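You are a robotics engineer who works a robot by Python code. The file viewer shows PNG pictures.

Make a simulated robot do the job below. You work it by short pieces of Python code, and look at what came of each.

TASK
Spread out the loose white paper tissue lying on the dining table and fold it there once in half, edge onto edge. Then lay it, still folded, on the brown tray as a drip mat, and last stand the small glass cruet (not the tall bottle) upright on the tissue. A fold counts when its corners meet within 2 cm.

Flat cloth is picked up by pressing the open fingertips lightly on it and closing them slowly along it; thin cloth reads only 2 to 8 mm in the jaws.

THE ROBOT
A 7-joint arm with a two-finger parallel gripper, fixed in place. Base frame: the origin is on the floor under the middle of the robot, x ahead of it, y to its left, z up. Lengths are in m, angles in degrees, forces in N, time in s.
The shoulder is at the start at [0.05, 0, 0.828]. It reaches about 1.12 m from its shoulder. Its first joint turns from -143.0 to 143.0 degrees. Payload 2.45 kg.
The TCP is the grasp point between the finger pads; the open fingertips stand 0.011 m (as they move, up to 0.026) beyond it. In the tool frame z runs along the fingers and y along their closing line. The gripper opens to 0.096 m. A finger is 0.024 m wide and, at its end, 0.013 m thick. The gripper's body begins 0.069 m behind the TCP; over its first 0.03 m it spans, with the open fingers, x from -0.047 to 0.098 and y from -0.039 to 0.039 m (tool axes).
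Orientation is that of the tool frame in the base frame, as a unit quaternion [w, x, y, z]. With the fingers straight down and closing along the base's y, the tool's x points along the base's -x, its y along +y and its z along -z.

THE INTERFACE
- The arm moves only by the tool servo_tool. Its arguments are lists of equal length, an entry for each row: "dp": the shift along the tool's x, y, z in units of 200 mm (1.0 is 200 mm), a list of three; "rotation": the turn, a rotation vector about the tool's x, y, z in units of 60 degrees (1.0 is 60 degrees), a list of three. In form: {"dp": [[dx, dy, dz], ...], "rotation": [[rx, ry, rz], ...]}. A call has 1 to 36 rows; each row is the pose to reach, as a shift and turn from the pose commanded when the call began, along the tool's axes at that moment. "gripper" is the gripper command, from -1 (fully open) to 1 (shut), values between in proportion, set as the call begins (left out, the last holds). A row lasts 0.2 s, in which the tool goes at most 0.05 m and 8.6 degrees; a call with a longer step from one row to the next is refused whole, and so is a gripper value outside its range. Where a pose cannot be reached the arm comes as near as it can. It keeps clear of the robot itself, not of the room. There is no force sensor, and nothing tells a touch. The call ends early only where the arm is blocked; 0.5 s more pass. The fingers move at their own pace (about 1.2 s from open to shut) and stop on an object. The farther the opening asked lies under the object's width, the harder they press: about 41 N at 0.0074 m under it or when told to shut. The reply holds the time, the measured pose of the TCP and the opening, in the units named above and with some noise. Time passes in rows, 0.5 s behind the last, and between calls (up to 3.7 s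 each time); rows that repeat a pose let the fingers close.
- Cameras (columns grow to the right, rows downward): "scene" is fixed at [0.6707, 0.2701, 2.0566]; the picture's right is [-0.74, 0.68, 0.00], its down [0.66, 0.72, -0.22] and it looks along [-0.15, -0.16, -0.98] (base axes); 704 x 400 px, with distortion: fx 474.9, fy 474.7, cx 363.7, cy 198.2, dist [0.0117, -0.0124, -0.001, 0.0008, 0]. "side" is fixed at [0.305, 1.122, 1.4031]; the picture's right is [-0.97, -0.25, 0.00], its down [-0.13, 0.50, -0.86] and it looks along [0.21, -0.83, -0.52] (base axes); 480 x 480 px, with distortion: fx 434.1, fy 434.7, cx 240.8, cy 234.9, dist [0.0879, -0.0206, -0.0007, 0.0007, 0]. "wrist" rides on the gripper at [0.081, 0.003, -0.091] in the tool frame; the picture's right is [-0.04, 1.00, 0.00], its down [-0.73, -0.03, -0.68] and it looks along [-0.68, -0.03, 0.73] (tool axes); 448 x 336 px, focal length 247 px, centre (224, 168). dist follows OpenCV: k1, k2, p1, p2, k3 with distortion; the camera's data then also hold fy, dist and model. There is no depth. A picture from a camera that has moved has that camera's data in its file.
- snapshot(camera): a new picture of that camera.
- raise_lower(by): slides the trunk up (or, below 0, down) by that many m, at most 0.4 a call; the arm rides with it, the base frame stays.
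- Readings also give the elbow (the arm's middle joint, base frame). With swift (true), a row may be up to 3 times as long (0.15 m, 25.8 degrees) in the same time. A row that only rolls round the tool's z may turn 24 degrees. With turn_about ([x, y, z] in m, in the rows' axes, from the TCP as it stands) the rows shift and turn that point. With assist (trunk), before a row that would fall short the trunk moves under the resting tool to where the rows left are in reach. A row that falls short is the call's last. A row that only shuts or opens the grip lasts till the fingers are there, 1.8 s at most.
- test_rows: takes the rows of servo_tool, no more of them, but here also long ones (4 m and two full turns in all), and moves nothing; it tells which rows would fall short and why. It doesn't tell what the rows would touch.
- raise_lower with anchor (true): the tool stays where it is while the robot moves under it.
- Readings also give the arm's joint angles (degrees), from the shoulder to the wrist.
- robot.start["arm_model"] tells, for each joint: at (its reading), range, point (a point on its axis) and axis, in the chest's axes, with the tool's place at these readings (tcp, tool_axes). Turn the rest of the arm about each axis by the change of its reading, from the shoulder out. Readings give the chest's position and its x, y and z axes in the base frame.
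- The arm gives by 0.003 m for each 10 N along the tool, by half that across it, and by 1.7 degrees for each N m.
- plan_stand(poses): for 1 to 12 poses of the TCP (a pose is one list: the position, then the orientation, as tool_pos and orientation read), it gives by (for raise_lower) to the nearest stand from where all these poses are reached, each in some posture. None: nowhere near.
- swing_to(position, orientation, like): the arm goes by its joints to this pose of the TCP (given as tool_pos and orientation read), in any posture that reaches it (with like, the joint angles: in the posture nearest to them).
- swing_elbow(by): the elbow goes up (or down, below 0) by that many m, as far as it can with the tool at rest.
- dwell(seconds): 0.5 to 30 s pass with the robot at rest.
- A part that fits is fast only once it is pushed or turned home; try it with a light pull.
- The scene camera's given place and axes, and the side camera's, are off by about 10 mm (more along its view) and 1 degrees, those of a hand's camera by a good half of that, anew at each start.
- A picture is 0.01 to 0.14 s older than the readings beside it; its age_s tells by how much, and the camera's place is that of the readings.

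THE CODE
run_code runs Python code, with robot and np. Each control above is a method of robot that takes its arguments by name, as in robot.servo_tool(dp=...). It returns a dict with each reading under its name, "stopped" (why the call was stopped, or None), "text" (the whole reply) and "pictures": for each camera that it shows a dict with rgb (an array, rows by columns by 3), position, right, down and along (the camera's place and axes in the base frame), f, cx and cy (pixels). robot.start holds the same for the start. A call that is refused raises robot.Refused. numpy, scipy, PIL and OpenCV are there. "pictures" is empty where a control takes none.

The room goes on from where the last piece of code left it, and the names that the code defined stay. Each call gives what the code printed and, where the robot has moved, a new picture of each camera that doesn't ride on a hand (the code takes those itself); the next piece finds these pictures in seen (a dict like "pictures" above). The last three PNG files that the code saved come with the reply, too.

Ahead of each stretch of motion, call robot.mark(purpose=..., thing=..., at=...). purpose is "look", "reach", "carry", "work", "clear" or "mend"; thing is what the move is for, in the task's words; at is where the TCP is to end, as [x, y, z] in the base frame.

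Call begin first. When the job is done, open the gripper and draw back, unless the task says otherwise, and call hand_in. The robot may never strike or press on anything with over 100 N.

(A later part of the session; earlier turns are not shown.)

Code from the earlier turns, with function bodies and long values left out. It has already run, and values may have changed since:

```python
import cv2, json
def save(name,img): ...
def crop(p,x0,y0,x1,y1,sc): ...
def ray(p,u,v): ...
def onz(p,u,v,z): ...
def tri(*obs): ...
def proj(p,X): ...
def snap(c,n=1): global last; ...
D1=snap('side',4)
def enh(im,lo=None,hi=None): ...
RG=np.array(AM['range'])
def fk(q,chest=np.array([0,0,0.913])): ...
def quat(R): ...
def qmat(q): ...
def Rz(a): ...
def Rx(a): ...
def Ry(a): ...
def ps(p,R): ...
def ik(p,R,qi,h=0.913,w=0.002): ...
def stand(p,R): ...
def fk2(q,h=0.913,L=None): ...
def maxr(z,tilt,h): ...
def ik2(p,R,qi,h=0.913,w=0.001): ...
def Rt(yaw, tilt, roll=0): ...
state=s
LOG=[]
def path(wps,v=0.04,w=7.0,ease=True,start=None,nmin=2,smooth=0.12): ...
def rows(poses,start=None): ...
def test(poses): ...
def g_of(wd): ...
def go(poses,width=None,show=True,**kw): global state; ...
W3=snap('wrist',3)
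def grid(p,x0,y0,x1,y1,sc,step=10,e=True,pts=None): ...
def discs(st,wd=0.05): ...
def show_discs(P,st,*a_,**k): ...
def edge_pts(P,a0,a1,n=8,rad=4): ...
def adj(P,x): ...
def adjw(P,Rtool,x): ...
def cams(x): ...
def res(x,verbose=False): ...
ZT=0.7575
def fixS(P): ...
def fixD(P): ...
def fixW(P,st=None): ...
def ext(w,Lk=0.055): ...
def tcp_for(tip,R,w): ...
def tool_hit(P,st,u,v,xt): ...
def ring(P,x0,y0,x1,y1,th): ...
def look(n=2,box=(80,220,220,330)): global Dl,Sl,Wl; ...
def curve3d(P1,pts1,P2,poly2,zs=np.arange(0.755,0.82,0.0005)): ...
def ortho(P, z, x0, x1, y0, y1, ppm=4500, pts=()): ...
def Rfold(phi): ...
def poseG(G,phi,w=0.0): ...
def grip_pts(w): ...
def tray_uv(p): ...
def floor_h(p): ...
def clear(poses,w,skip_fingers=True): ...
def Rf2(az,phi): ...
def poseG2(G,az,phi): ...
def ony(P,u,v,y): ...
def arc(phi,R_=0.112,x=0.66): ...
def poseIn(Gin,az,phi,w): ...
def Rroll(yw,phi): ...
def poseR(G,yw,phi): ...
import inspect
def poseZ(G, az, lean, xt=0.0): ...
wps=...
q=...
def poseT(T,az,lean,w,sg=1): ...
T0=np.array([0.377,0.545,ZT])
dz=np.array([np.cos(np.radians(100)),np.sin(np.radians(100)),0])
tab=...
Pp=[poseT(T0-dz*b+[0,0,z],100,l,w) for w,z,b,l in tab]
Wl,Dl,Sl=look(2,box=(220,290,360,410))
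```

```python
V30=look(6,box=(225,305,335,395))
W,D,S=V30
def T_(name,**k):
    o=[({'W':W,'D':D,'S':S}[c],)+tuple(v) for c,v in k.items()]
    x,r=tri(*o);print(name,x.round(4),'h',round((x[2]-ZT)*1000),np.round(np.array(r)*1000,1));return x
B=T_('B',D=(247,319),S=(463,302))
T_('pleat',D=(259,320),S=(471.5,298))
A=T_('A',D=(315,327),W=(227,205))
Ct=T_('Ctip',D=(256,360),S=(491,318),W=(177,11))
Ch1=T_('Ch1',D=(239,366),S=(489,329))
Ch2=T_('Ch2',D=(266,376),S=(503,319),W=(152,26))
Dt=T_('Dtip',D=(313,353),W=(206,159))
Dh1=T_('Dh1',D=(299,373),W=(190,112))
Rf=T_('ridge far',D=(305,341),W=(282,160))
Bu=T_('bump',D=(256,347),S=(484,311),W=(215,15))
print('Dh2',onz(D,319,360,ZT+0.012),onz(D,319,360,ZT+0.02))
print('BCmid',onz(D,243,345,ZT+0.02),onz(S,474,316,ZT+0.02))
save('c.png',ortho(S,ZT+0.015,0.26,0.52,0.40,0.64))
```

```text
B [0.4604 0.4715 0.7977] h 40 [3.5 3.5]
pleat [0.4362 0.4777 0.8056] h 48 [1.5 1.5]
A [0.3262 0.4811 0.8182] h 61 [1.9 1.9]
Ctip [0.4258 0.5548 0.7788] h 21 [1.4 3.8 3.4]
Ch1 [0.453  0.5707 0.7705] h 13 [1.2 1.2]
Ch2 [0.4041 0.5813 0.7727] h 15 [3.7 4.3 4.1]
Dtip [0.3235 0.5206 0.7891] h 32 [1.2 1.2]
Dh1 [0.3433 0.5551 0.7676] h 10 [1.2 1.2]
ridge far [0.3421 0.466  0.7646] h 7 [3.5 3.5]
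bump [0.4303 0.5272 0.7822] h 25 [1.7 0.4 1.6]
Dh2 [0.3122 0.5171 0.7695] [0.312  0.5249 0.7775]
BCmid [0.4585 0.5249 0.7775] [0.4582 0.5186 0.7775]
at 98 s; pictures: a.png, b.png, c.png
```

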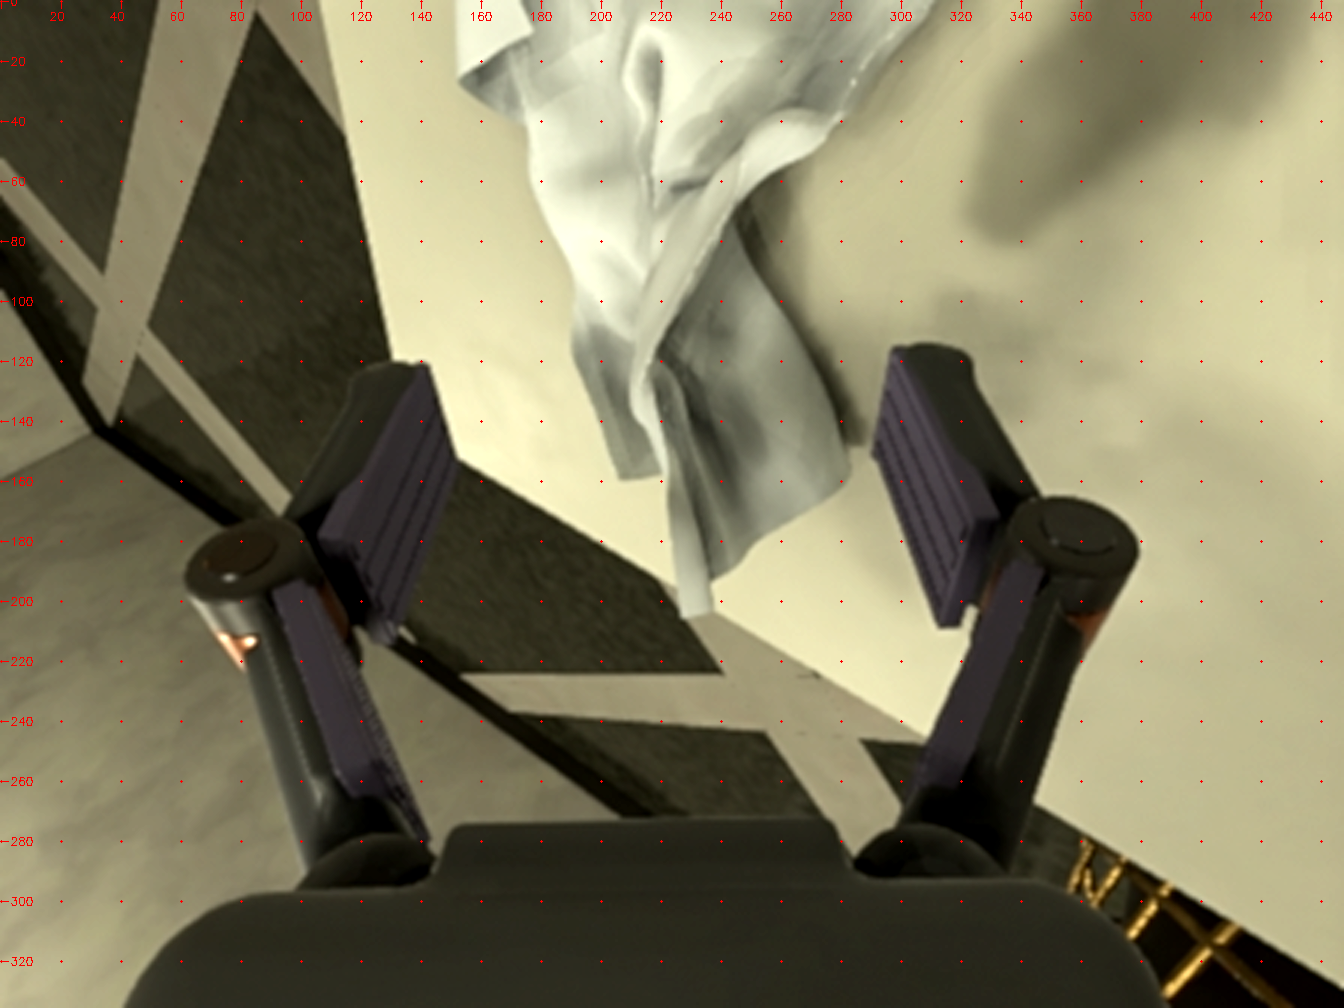

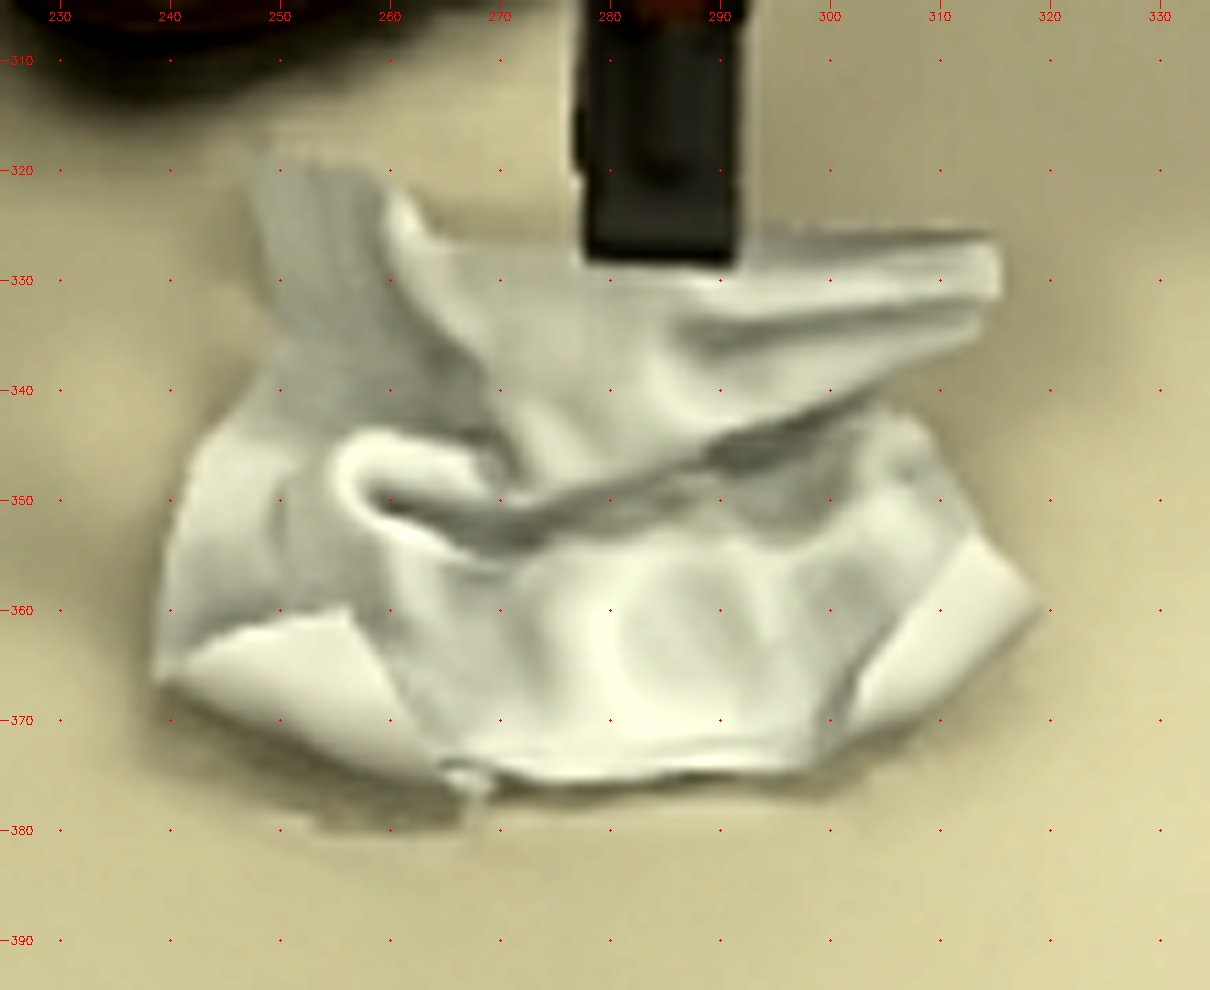

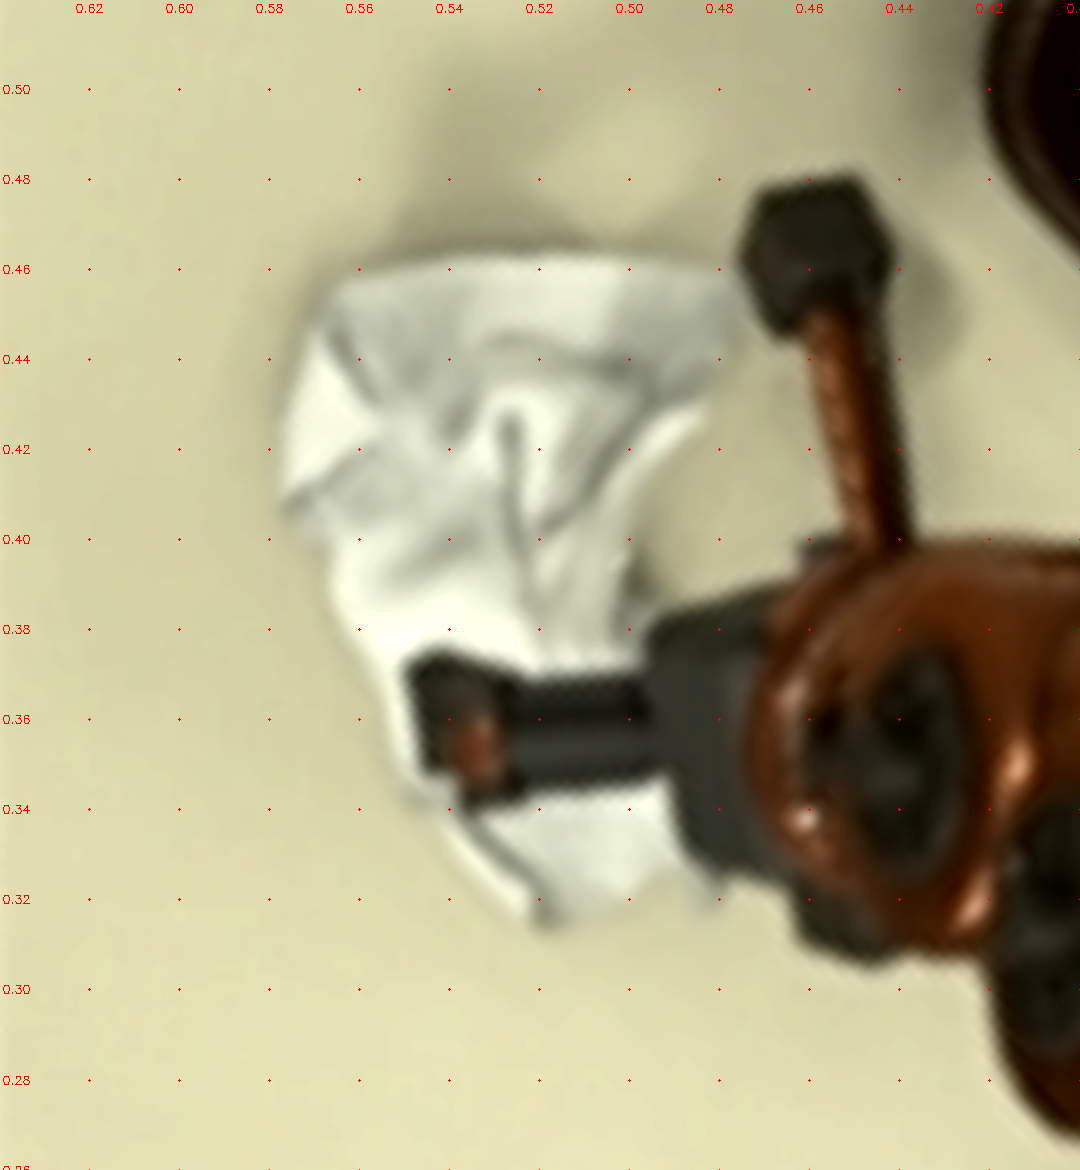

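```python
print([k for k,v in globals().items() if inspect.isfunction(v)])
for i,l in enumerate(LOG): print(i,l[0].round(4),np.round(l[2],4),l[4],(l[1][:,2]).round(2),(l[1][:,1]).round(2))
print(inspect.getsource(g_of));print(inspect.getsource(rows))
print([round(ext(w),4) for w in np.arange(0,0.0961,0.008)])
```

```text
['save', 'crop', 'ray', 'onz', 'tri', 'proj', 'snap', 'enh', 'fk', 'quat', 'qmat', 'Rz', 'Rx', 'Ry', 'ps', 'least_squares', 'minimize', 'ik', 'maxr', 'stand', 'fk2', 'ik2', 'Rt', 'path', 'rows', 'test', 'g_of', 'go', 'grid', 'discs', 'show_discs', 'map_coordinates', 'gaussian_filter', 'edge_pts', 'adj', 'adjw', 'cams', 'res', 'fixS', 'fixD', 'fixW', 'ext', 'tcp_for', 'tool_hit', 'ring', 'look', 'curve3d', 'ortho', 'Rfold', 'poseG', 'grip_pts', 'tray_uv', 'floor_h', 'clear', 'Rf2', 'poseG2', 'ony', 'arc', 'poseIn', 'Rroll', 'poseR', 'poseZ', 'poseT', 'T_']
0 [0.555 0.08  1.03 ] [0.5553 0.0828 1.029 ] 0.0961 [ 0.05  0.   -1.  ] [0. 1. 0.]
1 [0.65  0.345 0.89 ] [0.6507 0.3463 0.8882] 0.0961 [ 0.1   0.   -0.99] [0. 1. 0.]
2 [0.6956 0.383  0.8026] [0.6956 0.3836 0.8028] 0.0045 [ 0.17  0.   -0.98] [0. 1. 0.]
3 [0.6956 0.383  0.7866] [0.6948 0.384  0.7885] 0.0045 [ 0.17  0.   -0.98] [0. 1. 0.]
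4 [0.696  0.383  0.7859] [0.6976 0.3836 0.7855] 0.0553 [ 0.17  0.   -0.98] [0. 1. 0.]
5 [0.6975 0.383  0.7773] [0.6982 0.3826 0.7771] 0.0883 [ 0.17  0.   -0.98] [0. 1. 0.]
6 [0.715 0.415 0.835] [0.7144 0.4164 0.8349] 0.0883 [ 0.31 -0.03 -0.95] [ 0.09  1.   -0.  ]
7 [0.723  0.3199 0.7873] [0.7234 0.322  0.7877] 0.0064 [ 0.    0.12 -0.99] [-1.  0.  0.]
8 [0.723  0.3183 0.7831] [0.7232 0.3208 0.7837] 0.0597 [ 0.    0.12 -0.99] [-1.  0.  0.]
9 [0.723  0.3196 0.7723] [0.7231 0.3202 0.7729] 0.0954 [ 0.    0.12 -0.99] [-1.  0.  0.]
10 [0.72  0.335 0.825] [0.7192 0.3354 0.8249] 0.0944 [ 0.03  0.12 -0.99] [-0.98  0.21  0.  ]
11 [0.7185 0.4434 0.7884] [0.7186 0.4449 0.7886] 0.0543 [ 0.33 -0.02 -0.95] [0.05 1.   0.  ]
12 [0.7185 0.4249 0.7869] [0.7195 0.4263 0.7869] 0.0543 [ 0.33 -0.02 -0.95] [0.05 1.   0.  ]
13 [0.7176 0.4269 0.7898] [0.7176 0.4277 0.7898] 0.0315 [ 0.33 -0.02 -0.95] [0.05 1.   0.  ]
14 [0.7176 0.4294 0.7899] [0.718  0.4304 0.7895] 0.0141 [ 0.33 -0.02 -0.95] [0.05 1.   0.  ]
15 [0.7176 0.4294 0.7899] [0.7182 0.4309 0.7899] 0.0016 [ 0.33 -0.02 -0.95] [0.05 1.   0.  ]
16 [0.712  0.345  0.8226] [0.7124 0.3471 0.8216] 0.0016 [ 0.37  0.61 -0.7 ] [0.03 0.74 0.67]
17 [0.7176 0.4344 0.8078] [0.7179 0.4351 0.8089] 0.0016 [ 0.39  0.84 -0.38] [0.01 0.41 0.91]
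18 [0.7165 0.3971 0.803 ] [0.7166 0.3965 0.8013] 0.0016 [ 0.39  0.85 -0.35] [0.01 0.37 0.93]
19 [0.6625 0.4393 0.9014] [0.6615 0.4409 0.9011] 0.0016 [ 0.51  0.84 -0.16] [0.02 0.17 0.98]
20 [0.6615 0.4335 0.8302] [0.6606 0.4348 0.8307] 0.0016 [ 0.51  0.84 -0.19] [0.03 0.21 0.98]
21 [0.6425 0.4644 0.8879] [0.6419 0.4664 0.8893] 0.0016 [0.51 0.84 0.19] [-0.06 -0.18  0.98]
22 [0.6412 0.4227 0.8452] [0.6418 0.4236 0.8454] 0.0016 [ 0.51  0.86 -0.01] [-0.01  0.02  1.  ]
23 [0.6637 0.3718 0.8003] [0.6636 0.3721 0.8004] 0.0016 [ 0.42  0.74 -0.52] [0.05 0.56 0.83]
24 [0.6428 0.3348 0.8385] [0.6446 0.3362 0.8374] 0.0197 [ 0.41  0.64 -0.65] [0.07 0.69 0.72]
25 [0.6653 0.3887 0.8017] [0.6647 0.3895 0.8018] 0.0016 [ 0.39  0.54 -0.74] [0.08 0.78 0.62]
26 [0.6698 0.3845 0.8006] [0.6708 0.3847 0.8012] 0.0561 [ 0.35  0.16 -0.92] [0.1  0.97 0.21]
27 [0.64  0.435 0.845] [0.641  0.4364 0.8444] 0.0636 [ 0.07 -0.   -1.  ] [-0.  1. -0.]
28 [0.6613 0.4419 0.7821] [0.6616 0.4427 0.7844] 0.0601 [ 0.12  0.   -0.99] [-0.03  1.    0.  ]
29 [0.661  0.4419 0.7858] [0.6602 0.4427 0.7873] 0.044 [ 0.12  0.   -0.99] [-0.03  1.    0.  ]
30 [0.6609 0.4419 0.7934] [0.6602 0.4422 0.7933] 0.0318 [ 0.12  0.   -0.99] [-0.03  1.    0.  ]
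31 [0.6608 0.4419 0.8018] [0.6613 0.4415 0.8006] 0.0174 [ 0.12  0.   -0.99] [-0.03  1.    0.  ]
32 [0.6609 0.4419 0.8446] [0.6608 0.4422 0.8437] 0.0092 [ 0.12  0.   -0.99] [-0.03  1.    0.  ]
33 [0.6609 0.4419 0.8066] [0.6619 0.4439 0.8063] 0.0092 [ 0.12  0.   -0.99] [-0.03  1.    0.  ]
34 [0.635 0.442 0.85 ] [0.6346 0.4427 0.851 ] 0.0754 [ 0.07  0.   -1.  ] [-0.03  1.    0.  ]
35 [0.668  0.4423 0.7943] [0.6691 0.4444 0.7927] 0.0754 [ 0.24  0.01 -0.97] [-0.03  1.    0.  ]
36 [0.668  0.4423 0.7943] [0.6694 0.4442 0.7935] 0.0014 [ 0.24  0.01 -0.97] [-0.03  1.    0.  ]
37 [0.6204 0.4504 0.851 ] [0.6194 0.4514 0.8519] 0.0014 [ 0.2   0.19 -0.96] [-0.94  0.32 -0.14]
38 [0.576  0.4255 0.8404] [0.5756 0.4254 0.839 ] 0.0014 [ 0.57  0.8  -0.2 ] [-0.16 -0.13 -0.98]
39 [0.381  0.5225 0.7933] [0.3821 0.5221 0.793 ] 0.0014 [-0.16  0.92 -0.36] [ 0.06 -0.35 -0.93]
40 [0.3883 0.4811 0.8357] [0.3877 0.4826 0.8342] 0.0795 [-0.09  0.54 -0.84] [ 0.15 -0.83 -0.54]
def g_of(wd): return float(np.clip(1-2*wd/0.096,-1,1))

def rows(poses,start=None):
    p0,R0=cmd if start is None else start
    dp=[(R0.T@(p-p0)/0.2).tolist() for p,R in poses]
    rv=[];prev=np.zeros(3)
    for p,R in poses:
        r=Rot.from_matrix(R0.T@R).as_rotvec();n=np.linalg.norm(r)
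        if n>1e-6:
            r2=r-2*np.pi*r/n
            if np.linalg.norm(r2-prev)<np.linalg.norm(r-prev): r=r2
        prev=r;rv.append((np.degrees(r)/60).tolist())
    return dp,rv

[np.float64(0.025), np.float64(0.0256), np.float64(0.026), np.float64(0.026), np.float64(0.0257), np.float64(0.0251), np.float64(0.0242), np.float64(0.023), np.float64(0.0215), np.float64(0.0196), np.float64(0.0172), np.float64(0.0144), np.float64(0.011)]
at 98 s; pictures: none, as the robot has not moved
```

```python
names=[k for k,v in globals().items() if isinstance(v,dict) and 'rgb' in v]
for k in names: print(k,globals()[k]['rgb'].shape,np.round(globals()[k]['position'],3))
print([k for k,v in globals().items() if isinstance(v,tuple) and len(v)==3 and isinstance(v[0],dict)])
```

```text
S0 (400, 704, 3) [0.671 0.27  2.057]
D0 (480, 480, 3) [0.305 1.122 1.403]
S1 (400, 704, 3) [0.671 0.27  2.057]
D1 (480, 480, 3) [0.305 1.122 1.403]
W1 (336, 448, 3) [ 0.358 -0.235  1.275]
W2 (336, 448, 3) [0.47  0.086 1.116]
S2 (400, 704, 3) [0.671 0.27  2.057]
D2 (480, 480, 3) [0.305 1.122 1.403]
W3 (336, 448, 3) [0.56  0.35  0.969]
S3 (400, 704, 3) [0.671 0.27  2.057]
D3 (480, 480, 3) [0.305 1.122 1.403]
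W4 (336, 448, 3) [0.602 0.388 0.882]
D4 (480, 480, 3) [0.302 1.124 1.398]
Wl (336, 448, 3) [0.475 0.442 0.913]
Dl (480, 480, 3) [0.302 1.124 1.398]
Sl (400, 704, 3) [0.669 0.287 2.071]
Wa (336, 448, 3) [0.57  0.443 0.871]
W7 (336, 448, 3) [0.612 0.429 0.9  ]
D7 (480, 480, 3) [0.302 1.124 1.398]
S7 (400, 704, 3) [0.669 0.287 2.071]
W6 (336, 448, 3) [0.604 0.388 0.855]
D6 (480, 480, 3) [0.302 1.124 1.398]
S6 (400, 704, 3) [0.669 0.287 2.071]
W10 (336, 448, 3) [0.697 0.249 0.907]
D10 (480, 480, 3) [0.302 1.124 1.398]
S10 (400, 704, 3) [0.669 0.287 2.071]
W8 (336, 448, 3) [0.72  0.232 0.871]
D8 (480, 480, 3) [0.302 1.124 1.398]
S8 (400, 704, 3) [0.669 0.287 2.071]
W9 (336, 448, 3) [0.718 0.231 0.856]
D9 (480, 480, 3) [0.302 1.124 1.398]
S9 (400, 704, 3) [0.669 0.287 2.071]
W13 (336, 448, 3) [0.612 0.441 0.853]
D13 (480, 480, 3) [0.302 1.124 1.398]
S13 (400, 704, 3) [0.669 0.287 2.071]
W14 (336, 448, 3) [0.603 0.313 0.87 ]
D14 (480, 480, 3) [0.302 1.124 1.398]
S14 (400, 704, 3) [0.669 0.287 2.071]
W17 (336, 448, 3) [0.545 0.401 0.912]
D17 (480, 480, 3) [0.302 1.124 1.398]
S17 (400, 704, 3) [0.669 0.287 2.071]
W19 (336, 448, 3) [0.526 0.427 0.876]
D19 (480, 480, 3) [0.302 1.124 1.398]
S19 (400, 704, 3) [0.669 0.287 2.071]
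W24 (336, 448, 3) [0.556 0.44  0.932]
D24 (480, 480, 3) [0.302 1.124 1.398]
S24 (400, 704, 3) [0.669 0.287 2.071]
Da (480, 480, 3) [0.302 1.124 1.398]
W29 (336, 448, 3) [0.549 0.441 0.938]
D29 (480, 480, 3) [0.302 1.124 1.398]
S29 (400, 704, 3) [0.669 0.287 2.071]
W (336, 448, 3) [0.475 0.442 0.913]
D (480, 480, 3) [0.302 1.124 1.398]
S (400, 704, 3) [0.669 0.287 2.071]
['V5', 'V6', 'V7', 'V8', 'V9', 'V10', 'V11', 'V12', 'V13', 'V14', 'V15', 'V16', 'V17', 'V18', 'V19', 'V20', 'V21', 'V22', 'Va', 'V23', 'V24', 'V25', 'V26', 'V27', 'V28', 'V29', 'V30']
at 98 s; pictures: none, as the robot has not moved
```

```python
def sheet(ims,nc):
    while len(ims)%nc: ims.append(np.zeros_like(ims[0]))
    return np.vstack([np.hstack(ims[i:i+nc]) for i in range(0,len(ims),nc)])
ims=[]
for k,p in [('D1',D1)]+[(k,globals()[k][1]) for k in ['V7','V9','V10','V11','V12','V13','V14','V15','V16','V17','V18','V19','V20','V21','V22']]:
    im=enh(crop(p,80,210,220,330,3)).copy();cv2.putText(im,k,(5,20),0,0.7,(255,0,0),2);ims.append(im)
save('a.png',sheet(ims,4))
ims=[]
for k,p in [('W3',W3)]+[(k,globals()[k][0]) for k in ['V7','V9','V10','V11','V12','V13','V14','V15','V16','V17','V18','V19','V20','V21','V22']]:
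    im=p['rgb'].copy();cv2.putText(im,k,(5,20),0,0.7,(255,0,0),2);ims.append(im)
save('b.png',sheet(ims,4))
```

```text
at 98 s; pictures: a.png, b.png
```

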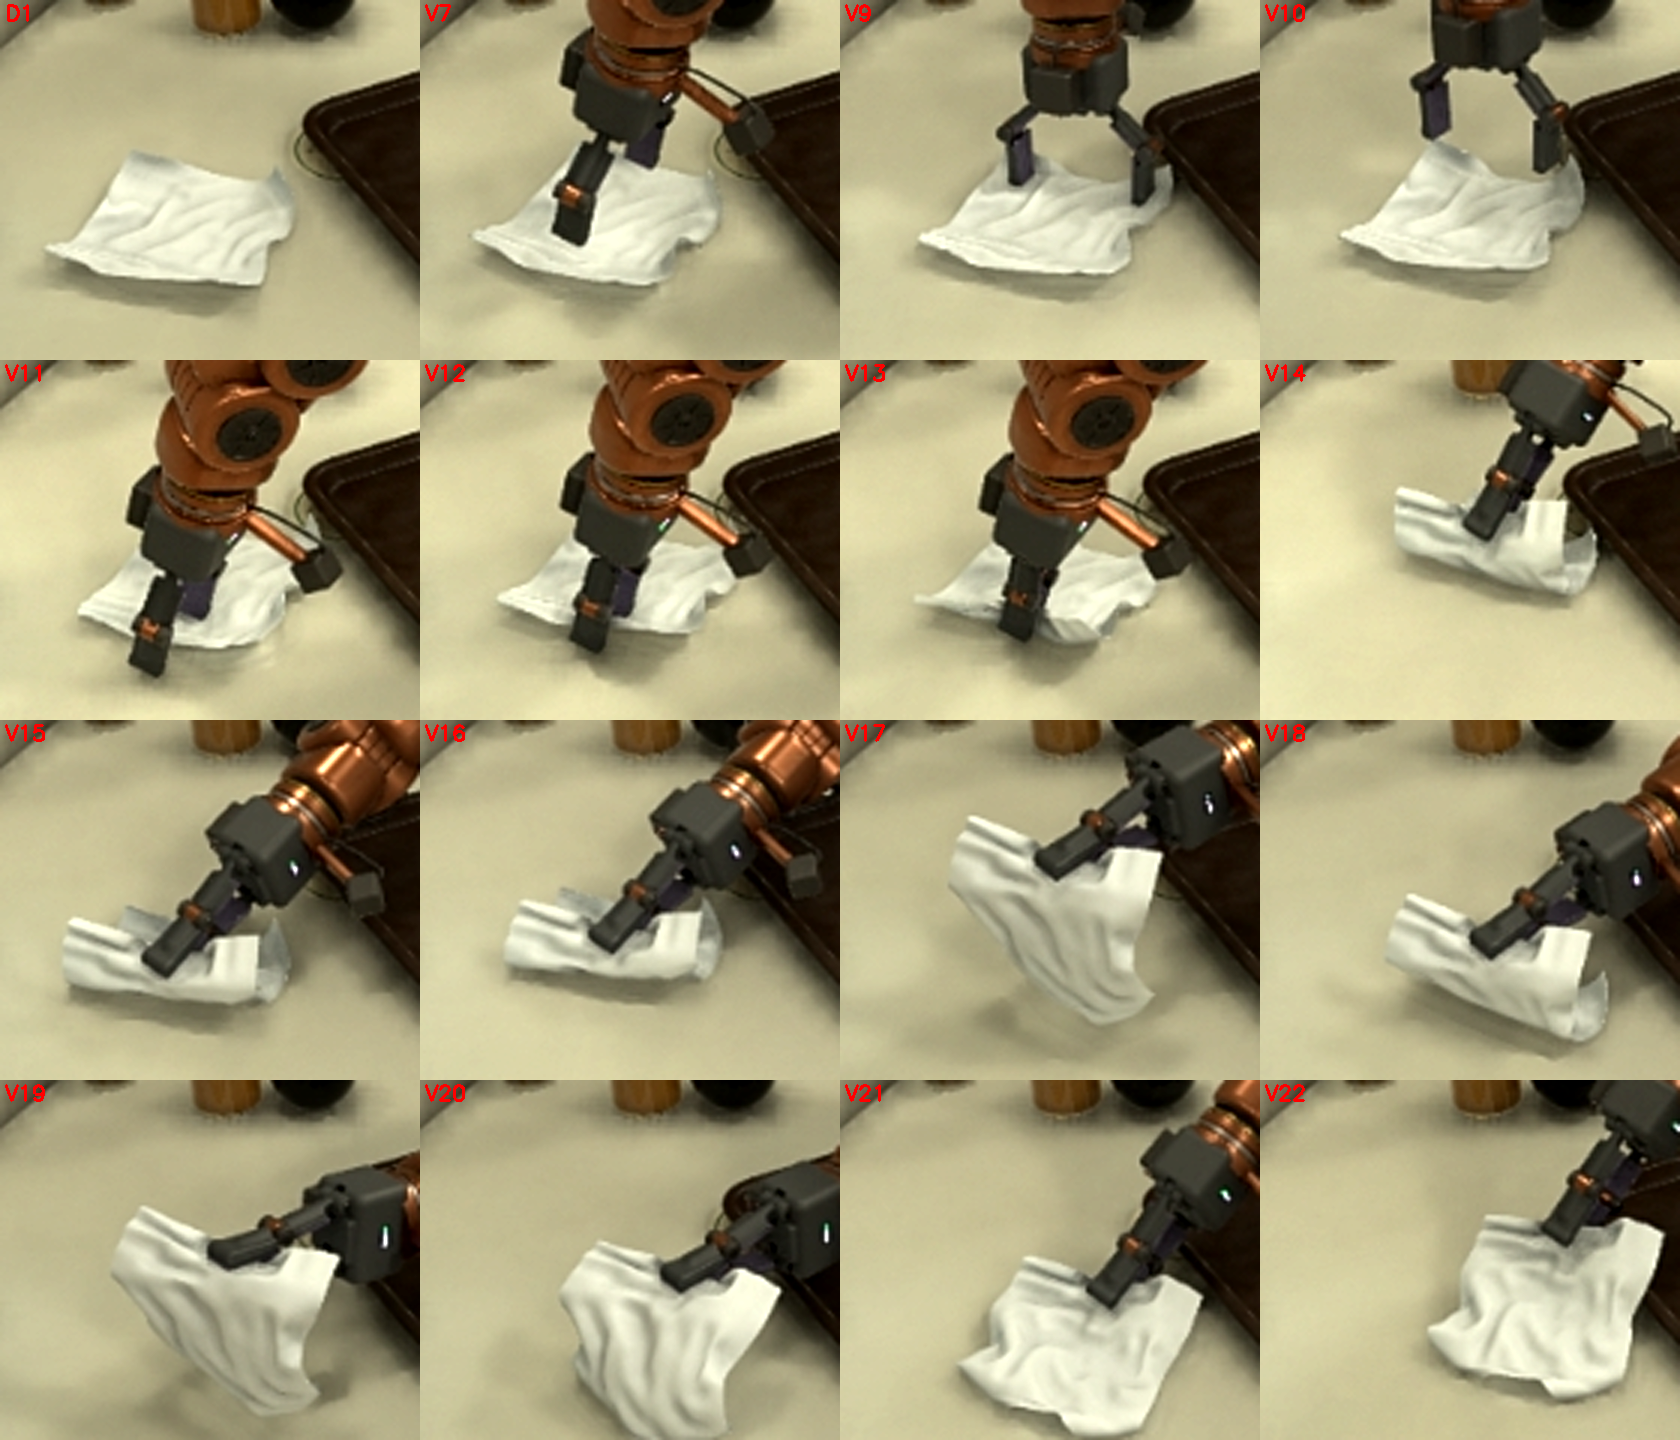

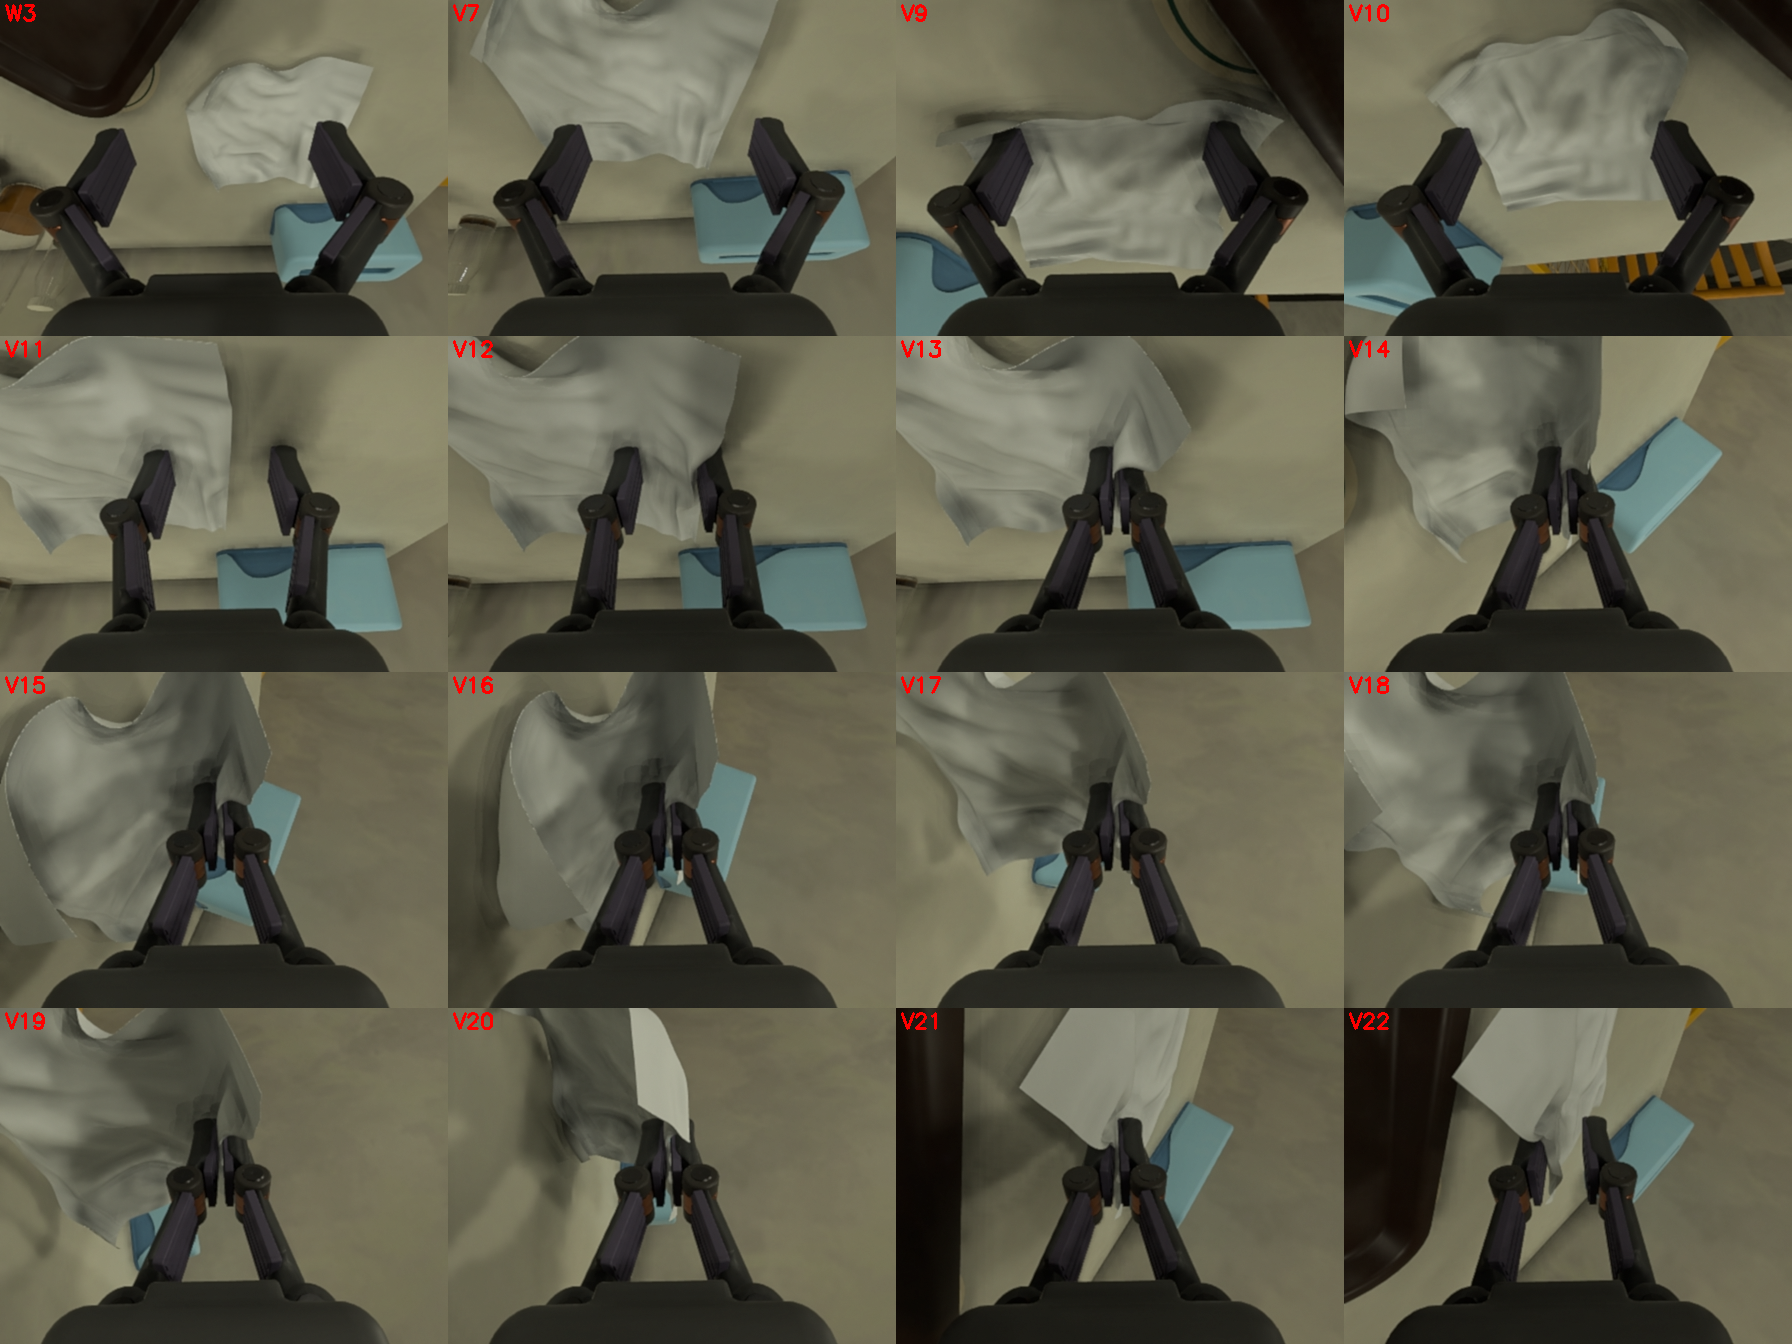

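```python
def uv(az): return np.array([np.cos(np.radians(az)),np.sin(np.radians(az)),0.])
def Rv(azy,roll=0.0,pitch=0.0):
    """fingers down, tool +y heads to azimuth azy; roll>0 raises the +y finger; pitch>0 swings tool z toward tool +x"""
    y=uv(azy);z=np.array([0,0,-1.]);x=np.cross(y,z)
    R=np.stack([x,y,z],1)
    return R@Rx(-roll)@Ry(pitch)
print(Rv(292,5)[:,1],Rv(292,0,5)[:,2],Rv(292)[:,0])
def w_at(w0,w1,t):
    th=lambda w:np.degrees(np.arcsin((w/2-0.0102)/0.055))
    a,b=th(w0),th(w1);c=a+np.sign(b-a)*min(abs(b-a),45*max(t,0))
    return 2*(0.0102+0.055*np.sin(np.radians(c)))
def anch(a,R,sg,w,h):
    """pose with the inner bottom edge of finger sg (+1/-1 along tool y) at xy a, height h over the table"""
    T=np.array([a[0],a[1],ZT+h]);return (T-R@np.array([0,sg*w/2,ext(w)]),R)
def stroke_rows(a,R,sg,w0,w1,h=-0.0005,lead=0.17):
    out=[];k=1
    while True:
        w=w_at(w0,w1,0.2*k+lead);out.append(anch(a,R,sg,w,h));k+=1
        if abs(w-w1)<1e-6:break
    return out
R1=Rv(292,0.5);a1=np.array([0.387,0.546])
w0=0.004
tip=lambda T,R,w=w0:(np.array(T)-R[:,2]*ext(w),R)
Pa=path([tip([0.386,0.505,0.855],poseZ([0,0,0],104,20)[1]),tip([0.387,0.54,0.832],poseZ([0,0,0],111,3)[1]),anch(a1,R1,-1,w0,0.022),anch(a1,R1,-1,w0,0.005)],v=0.022,w=7)+[anch(a1,R1,-1,w0,0.001),anch(a1,R1,-1,w0,-0.0005)]
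Ps=stroke_rows(a1,R1,-1,w0,0.088)
print(test(Pa+Ps),len(Pa),len(Ps))
robot.mark(purpose='reach',thing='white paper tissue (to smooth it out)',at=[round(float(x),3) for x in Pa[-1][0]])
go(Pa,width=w0)
Wl,Dl,Sl=look(2,box=(220,290,360,410))
```

```text
[ 0.3732 -0.9237  0.0872] [ 0.0808  0.0326 -0.9962] [0.9272 0.3746 0.    ]
every row is in reach 12 5
t 100.3 pos [0.3888, 0.5444, 0.7866] err mm [1.1 0.  4.2] deg [0.1 0.  0. ] w 0.0027 q [-21.0, 20.2, -26.2, 8.2, -156.7, -25.9, 42.3] chest 0.9192 stopped None
at 101 s; pictures: scene, side, a.png, b.png
```

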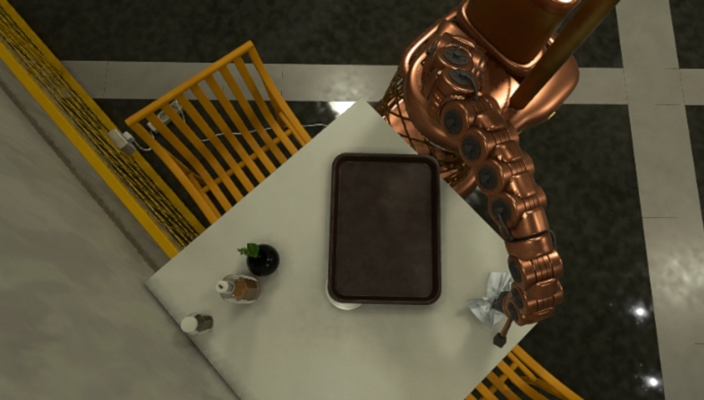

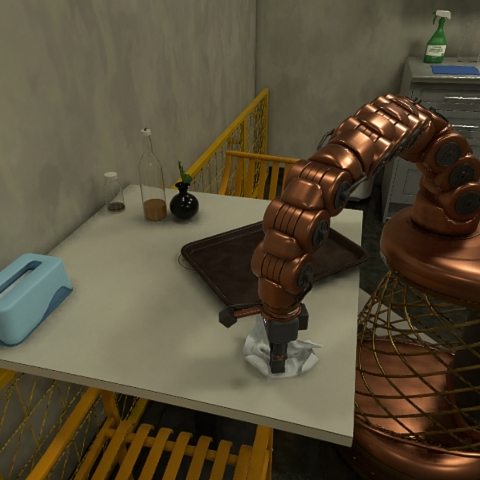

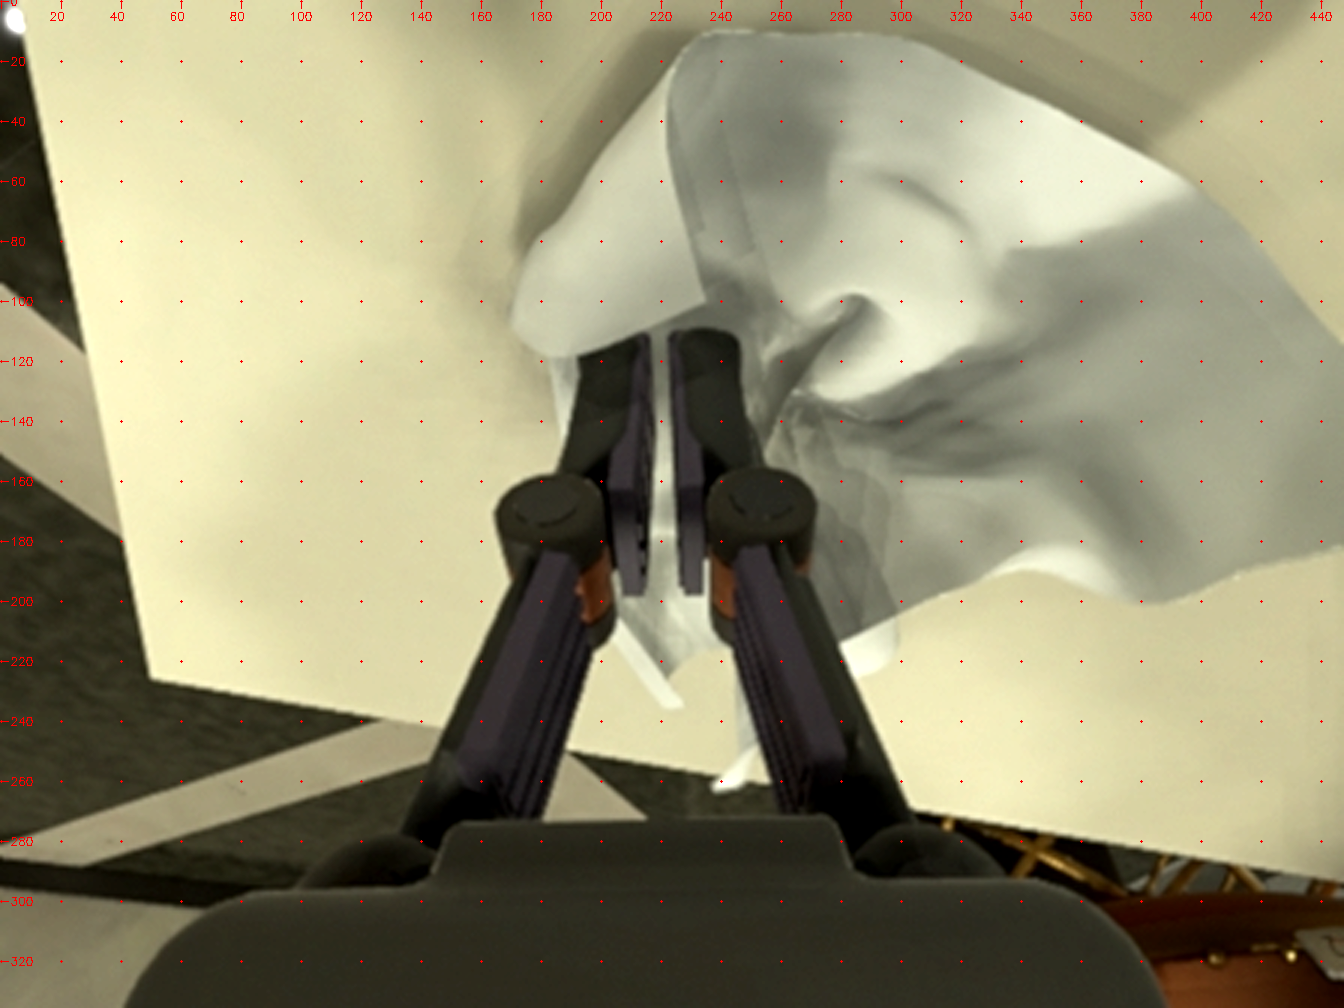

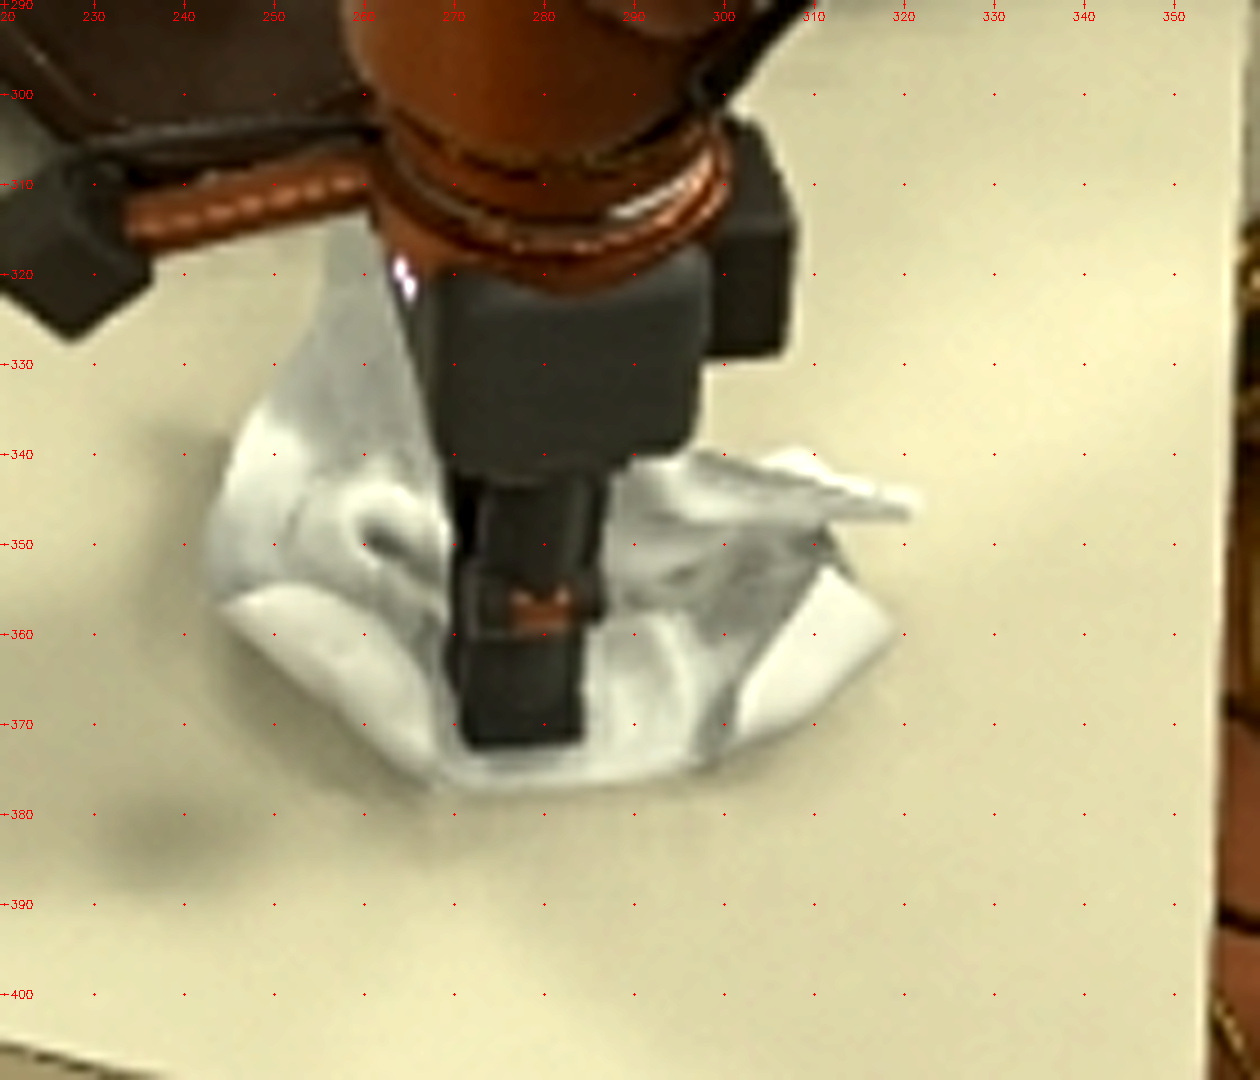

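```python
print(RG)
Ps=stroke_rows(a1,R1,-1,w0,0.088,h=0.001)
robot.mark(purpose='work',thing='white paper tissue (spread it out)',at=[round(float(x),3) for x in Ps[-1][0]])
go(Ps,width=0.088)
Wl,Dl,Sl=look(2,box=(220,290,360,410))
```

```text
[[-141.  141.]
 [ -24.   37.]
 [ -36.   36.]
 [ -17.   37.]
 [-164.  164.]
 [ -39.   39.]
 [-172.  172.]]
t 102.8 pos [0.4045, 0.5071, 0.7748] err mm [1.1 1.8 1.5] deg [ 0.   0.1 -0.2] w 0.0886 q [-18.2, 18.2, -27.6, 11.0, -150.0, -23.7, 35.1] chest 0.9183 stopped None
at 104 s; pictures: scene, side, a.png, b.png
```

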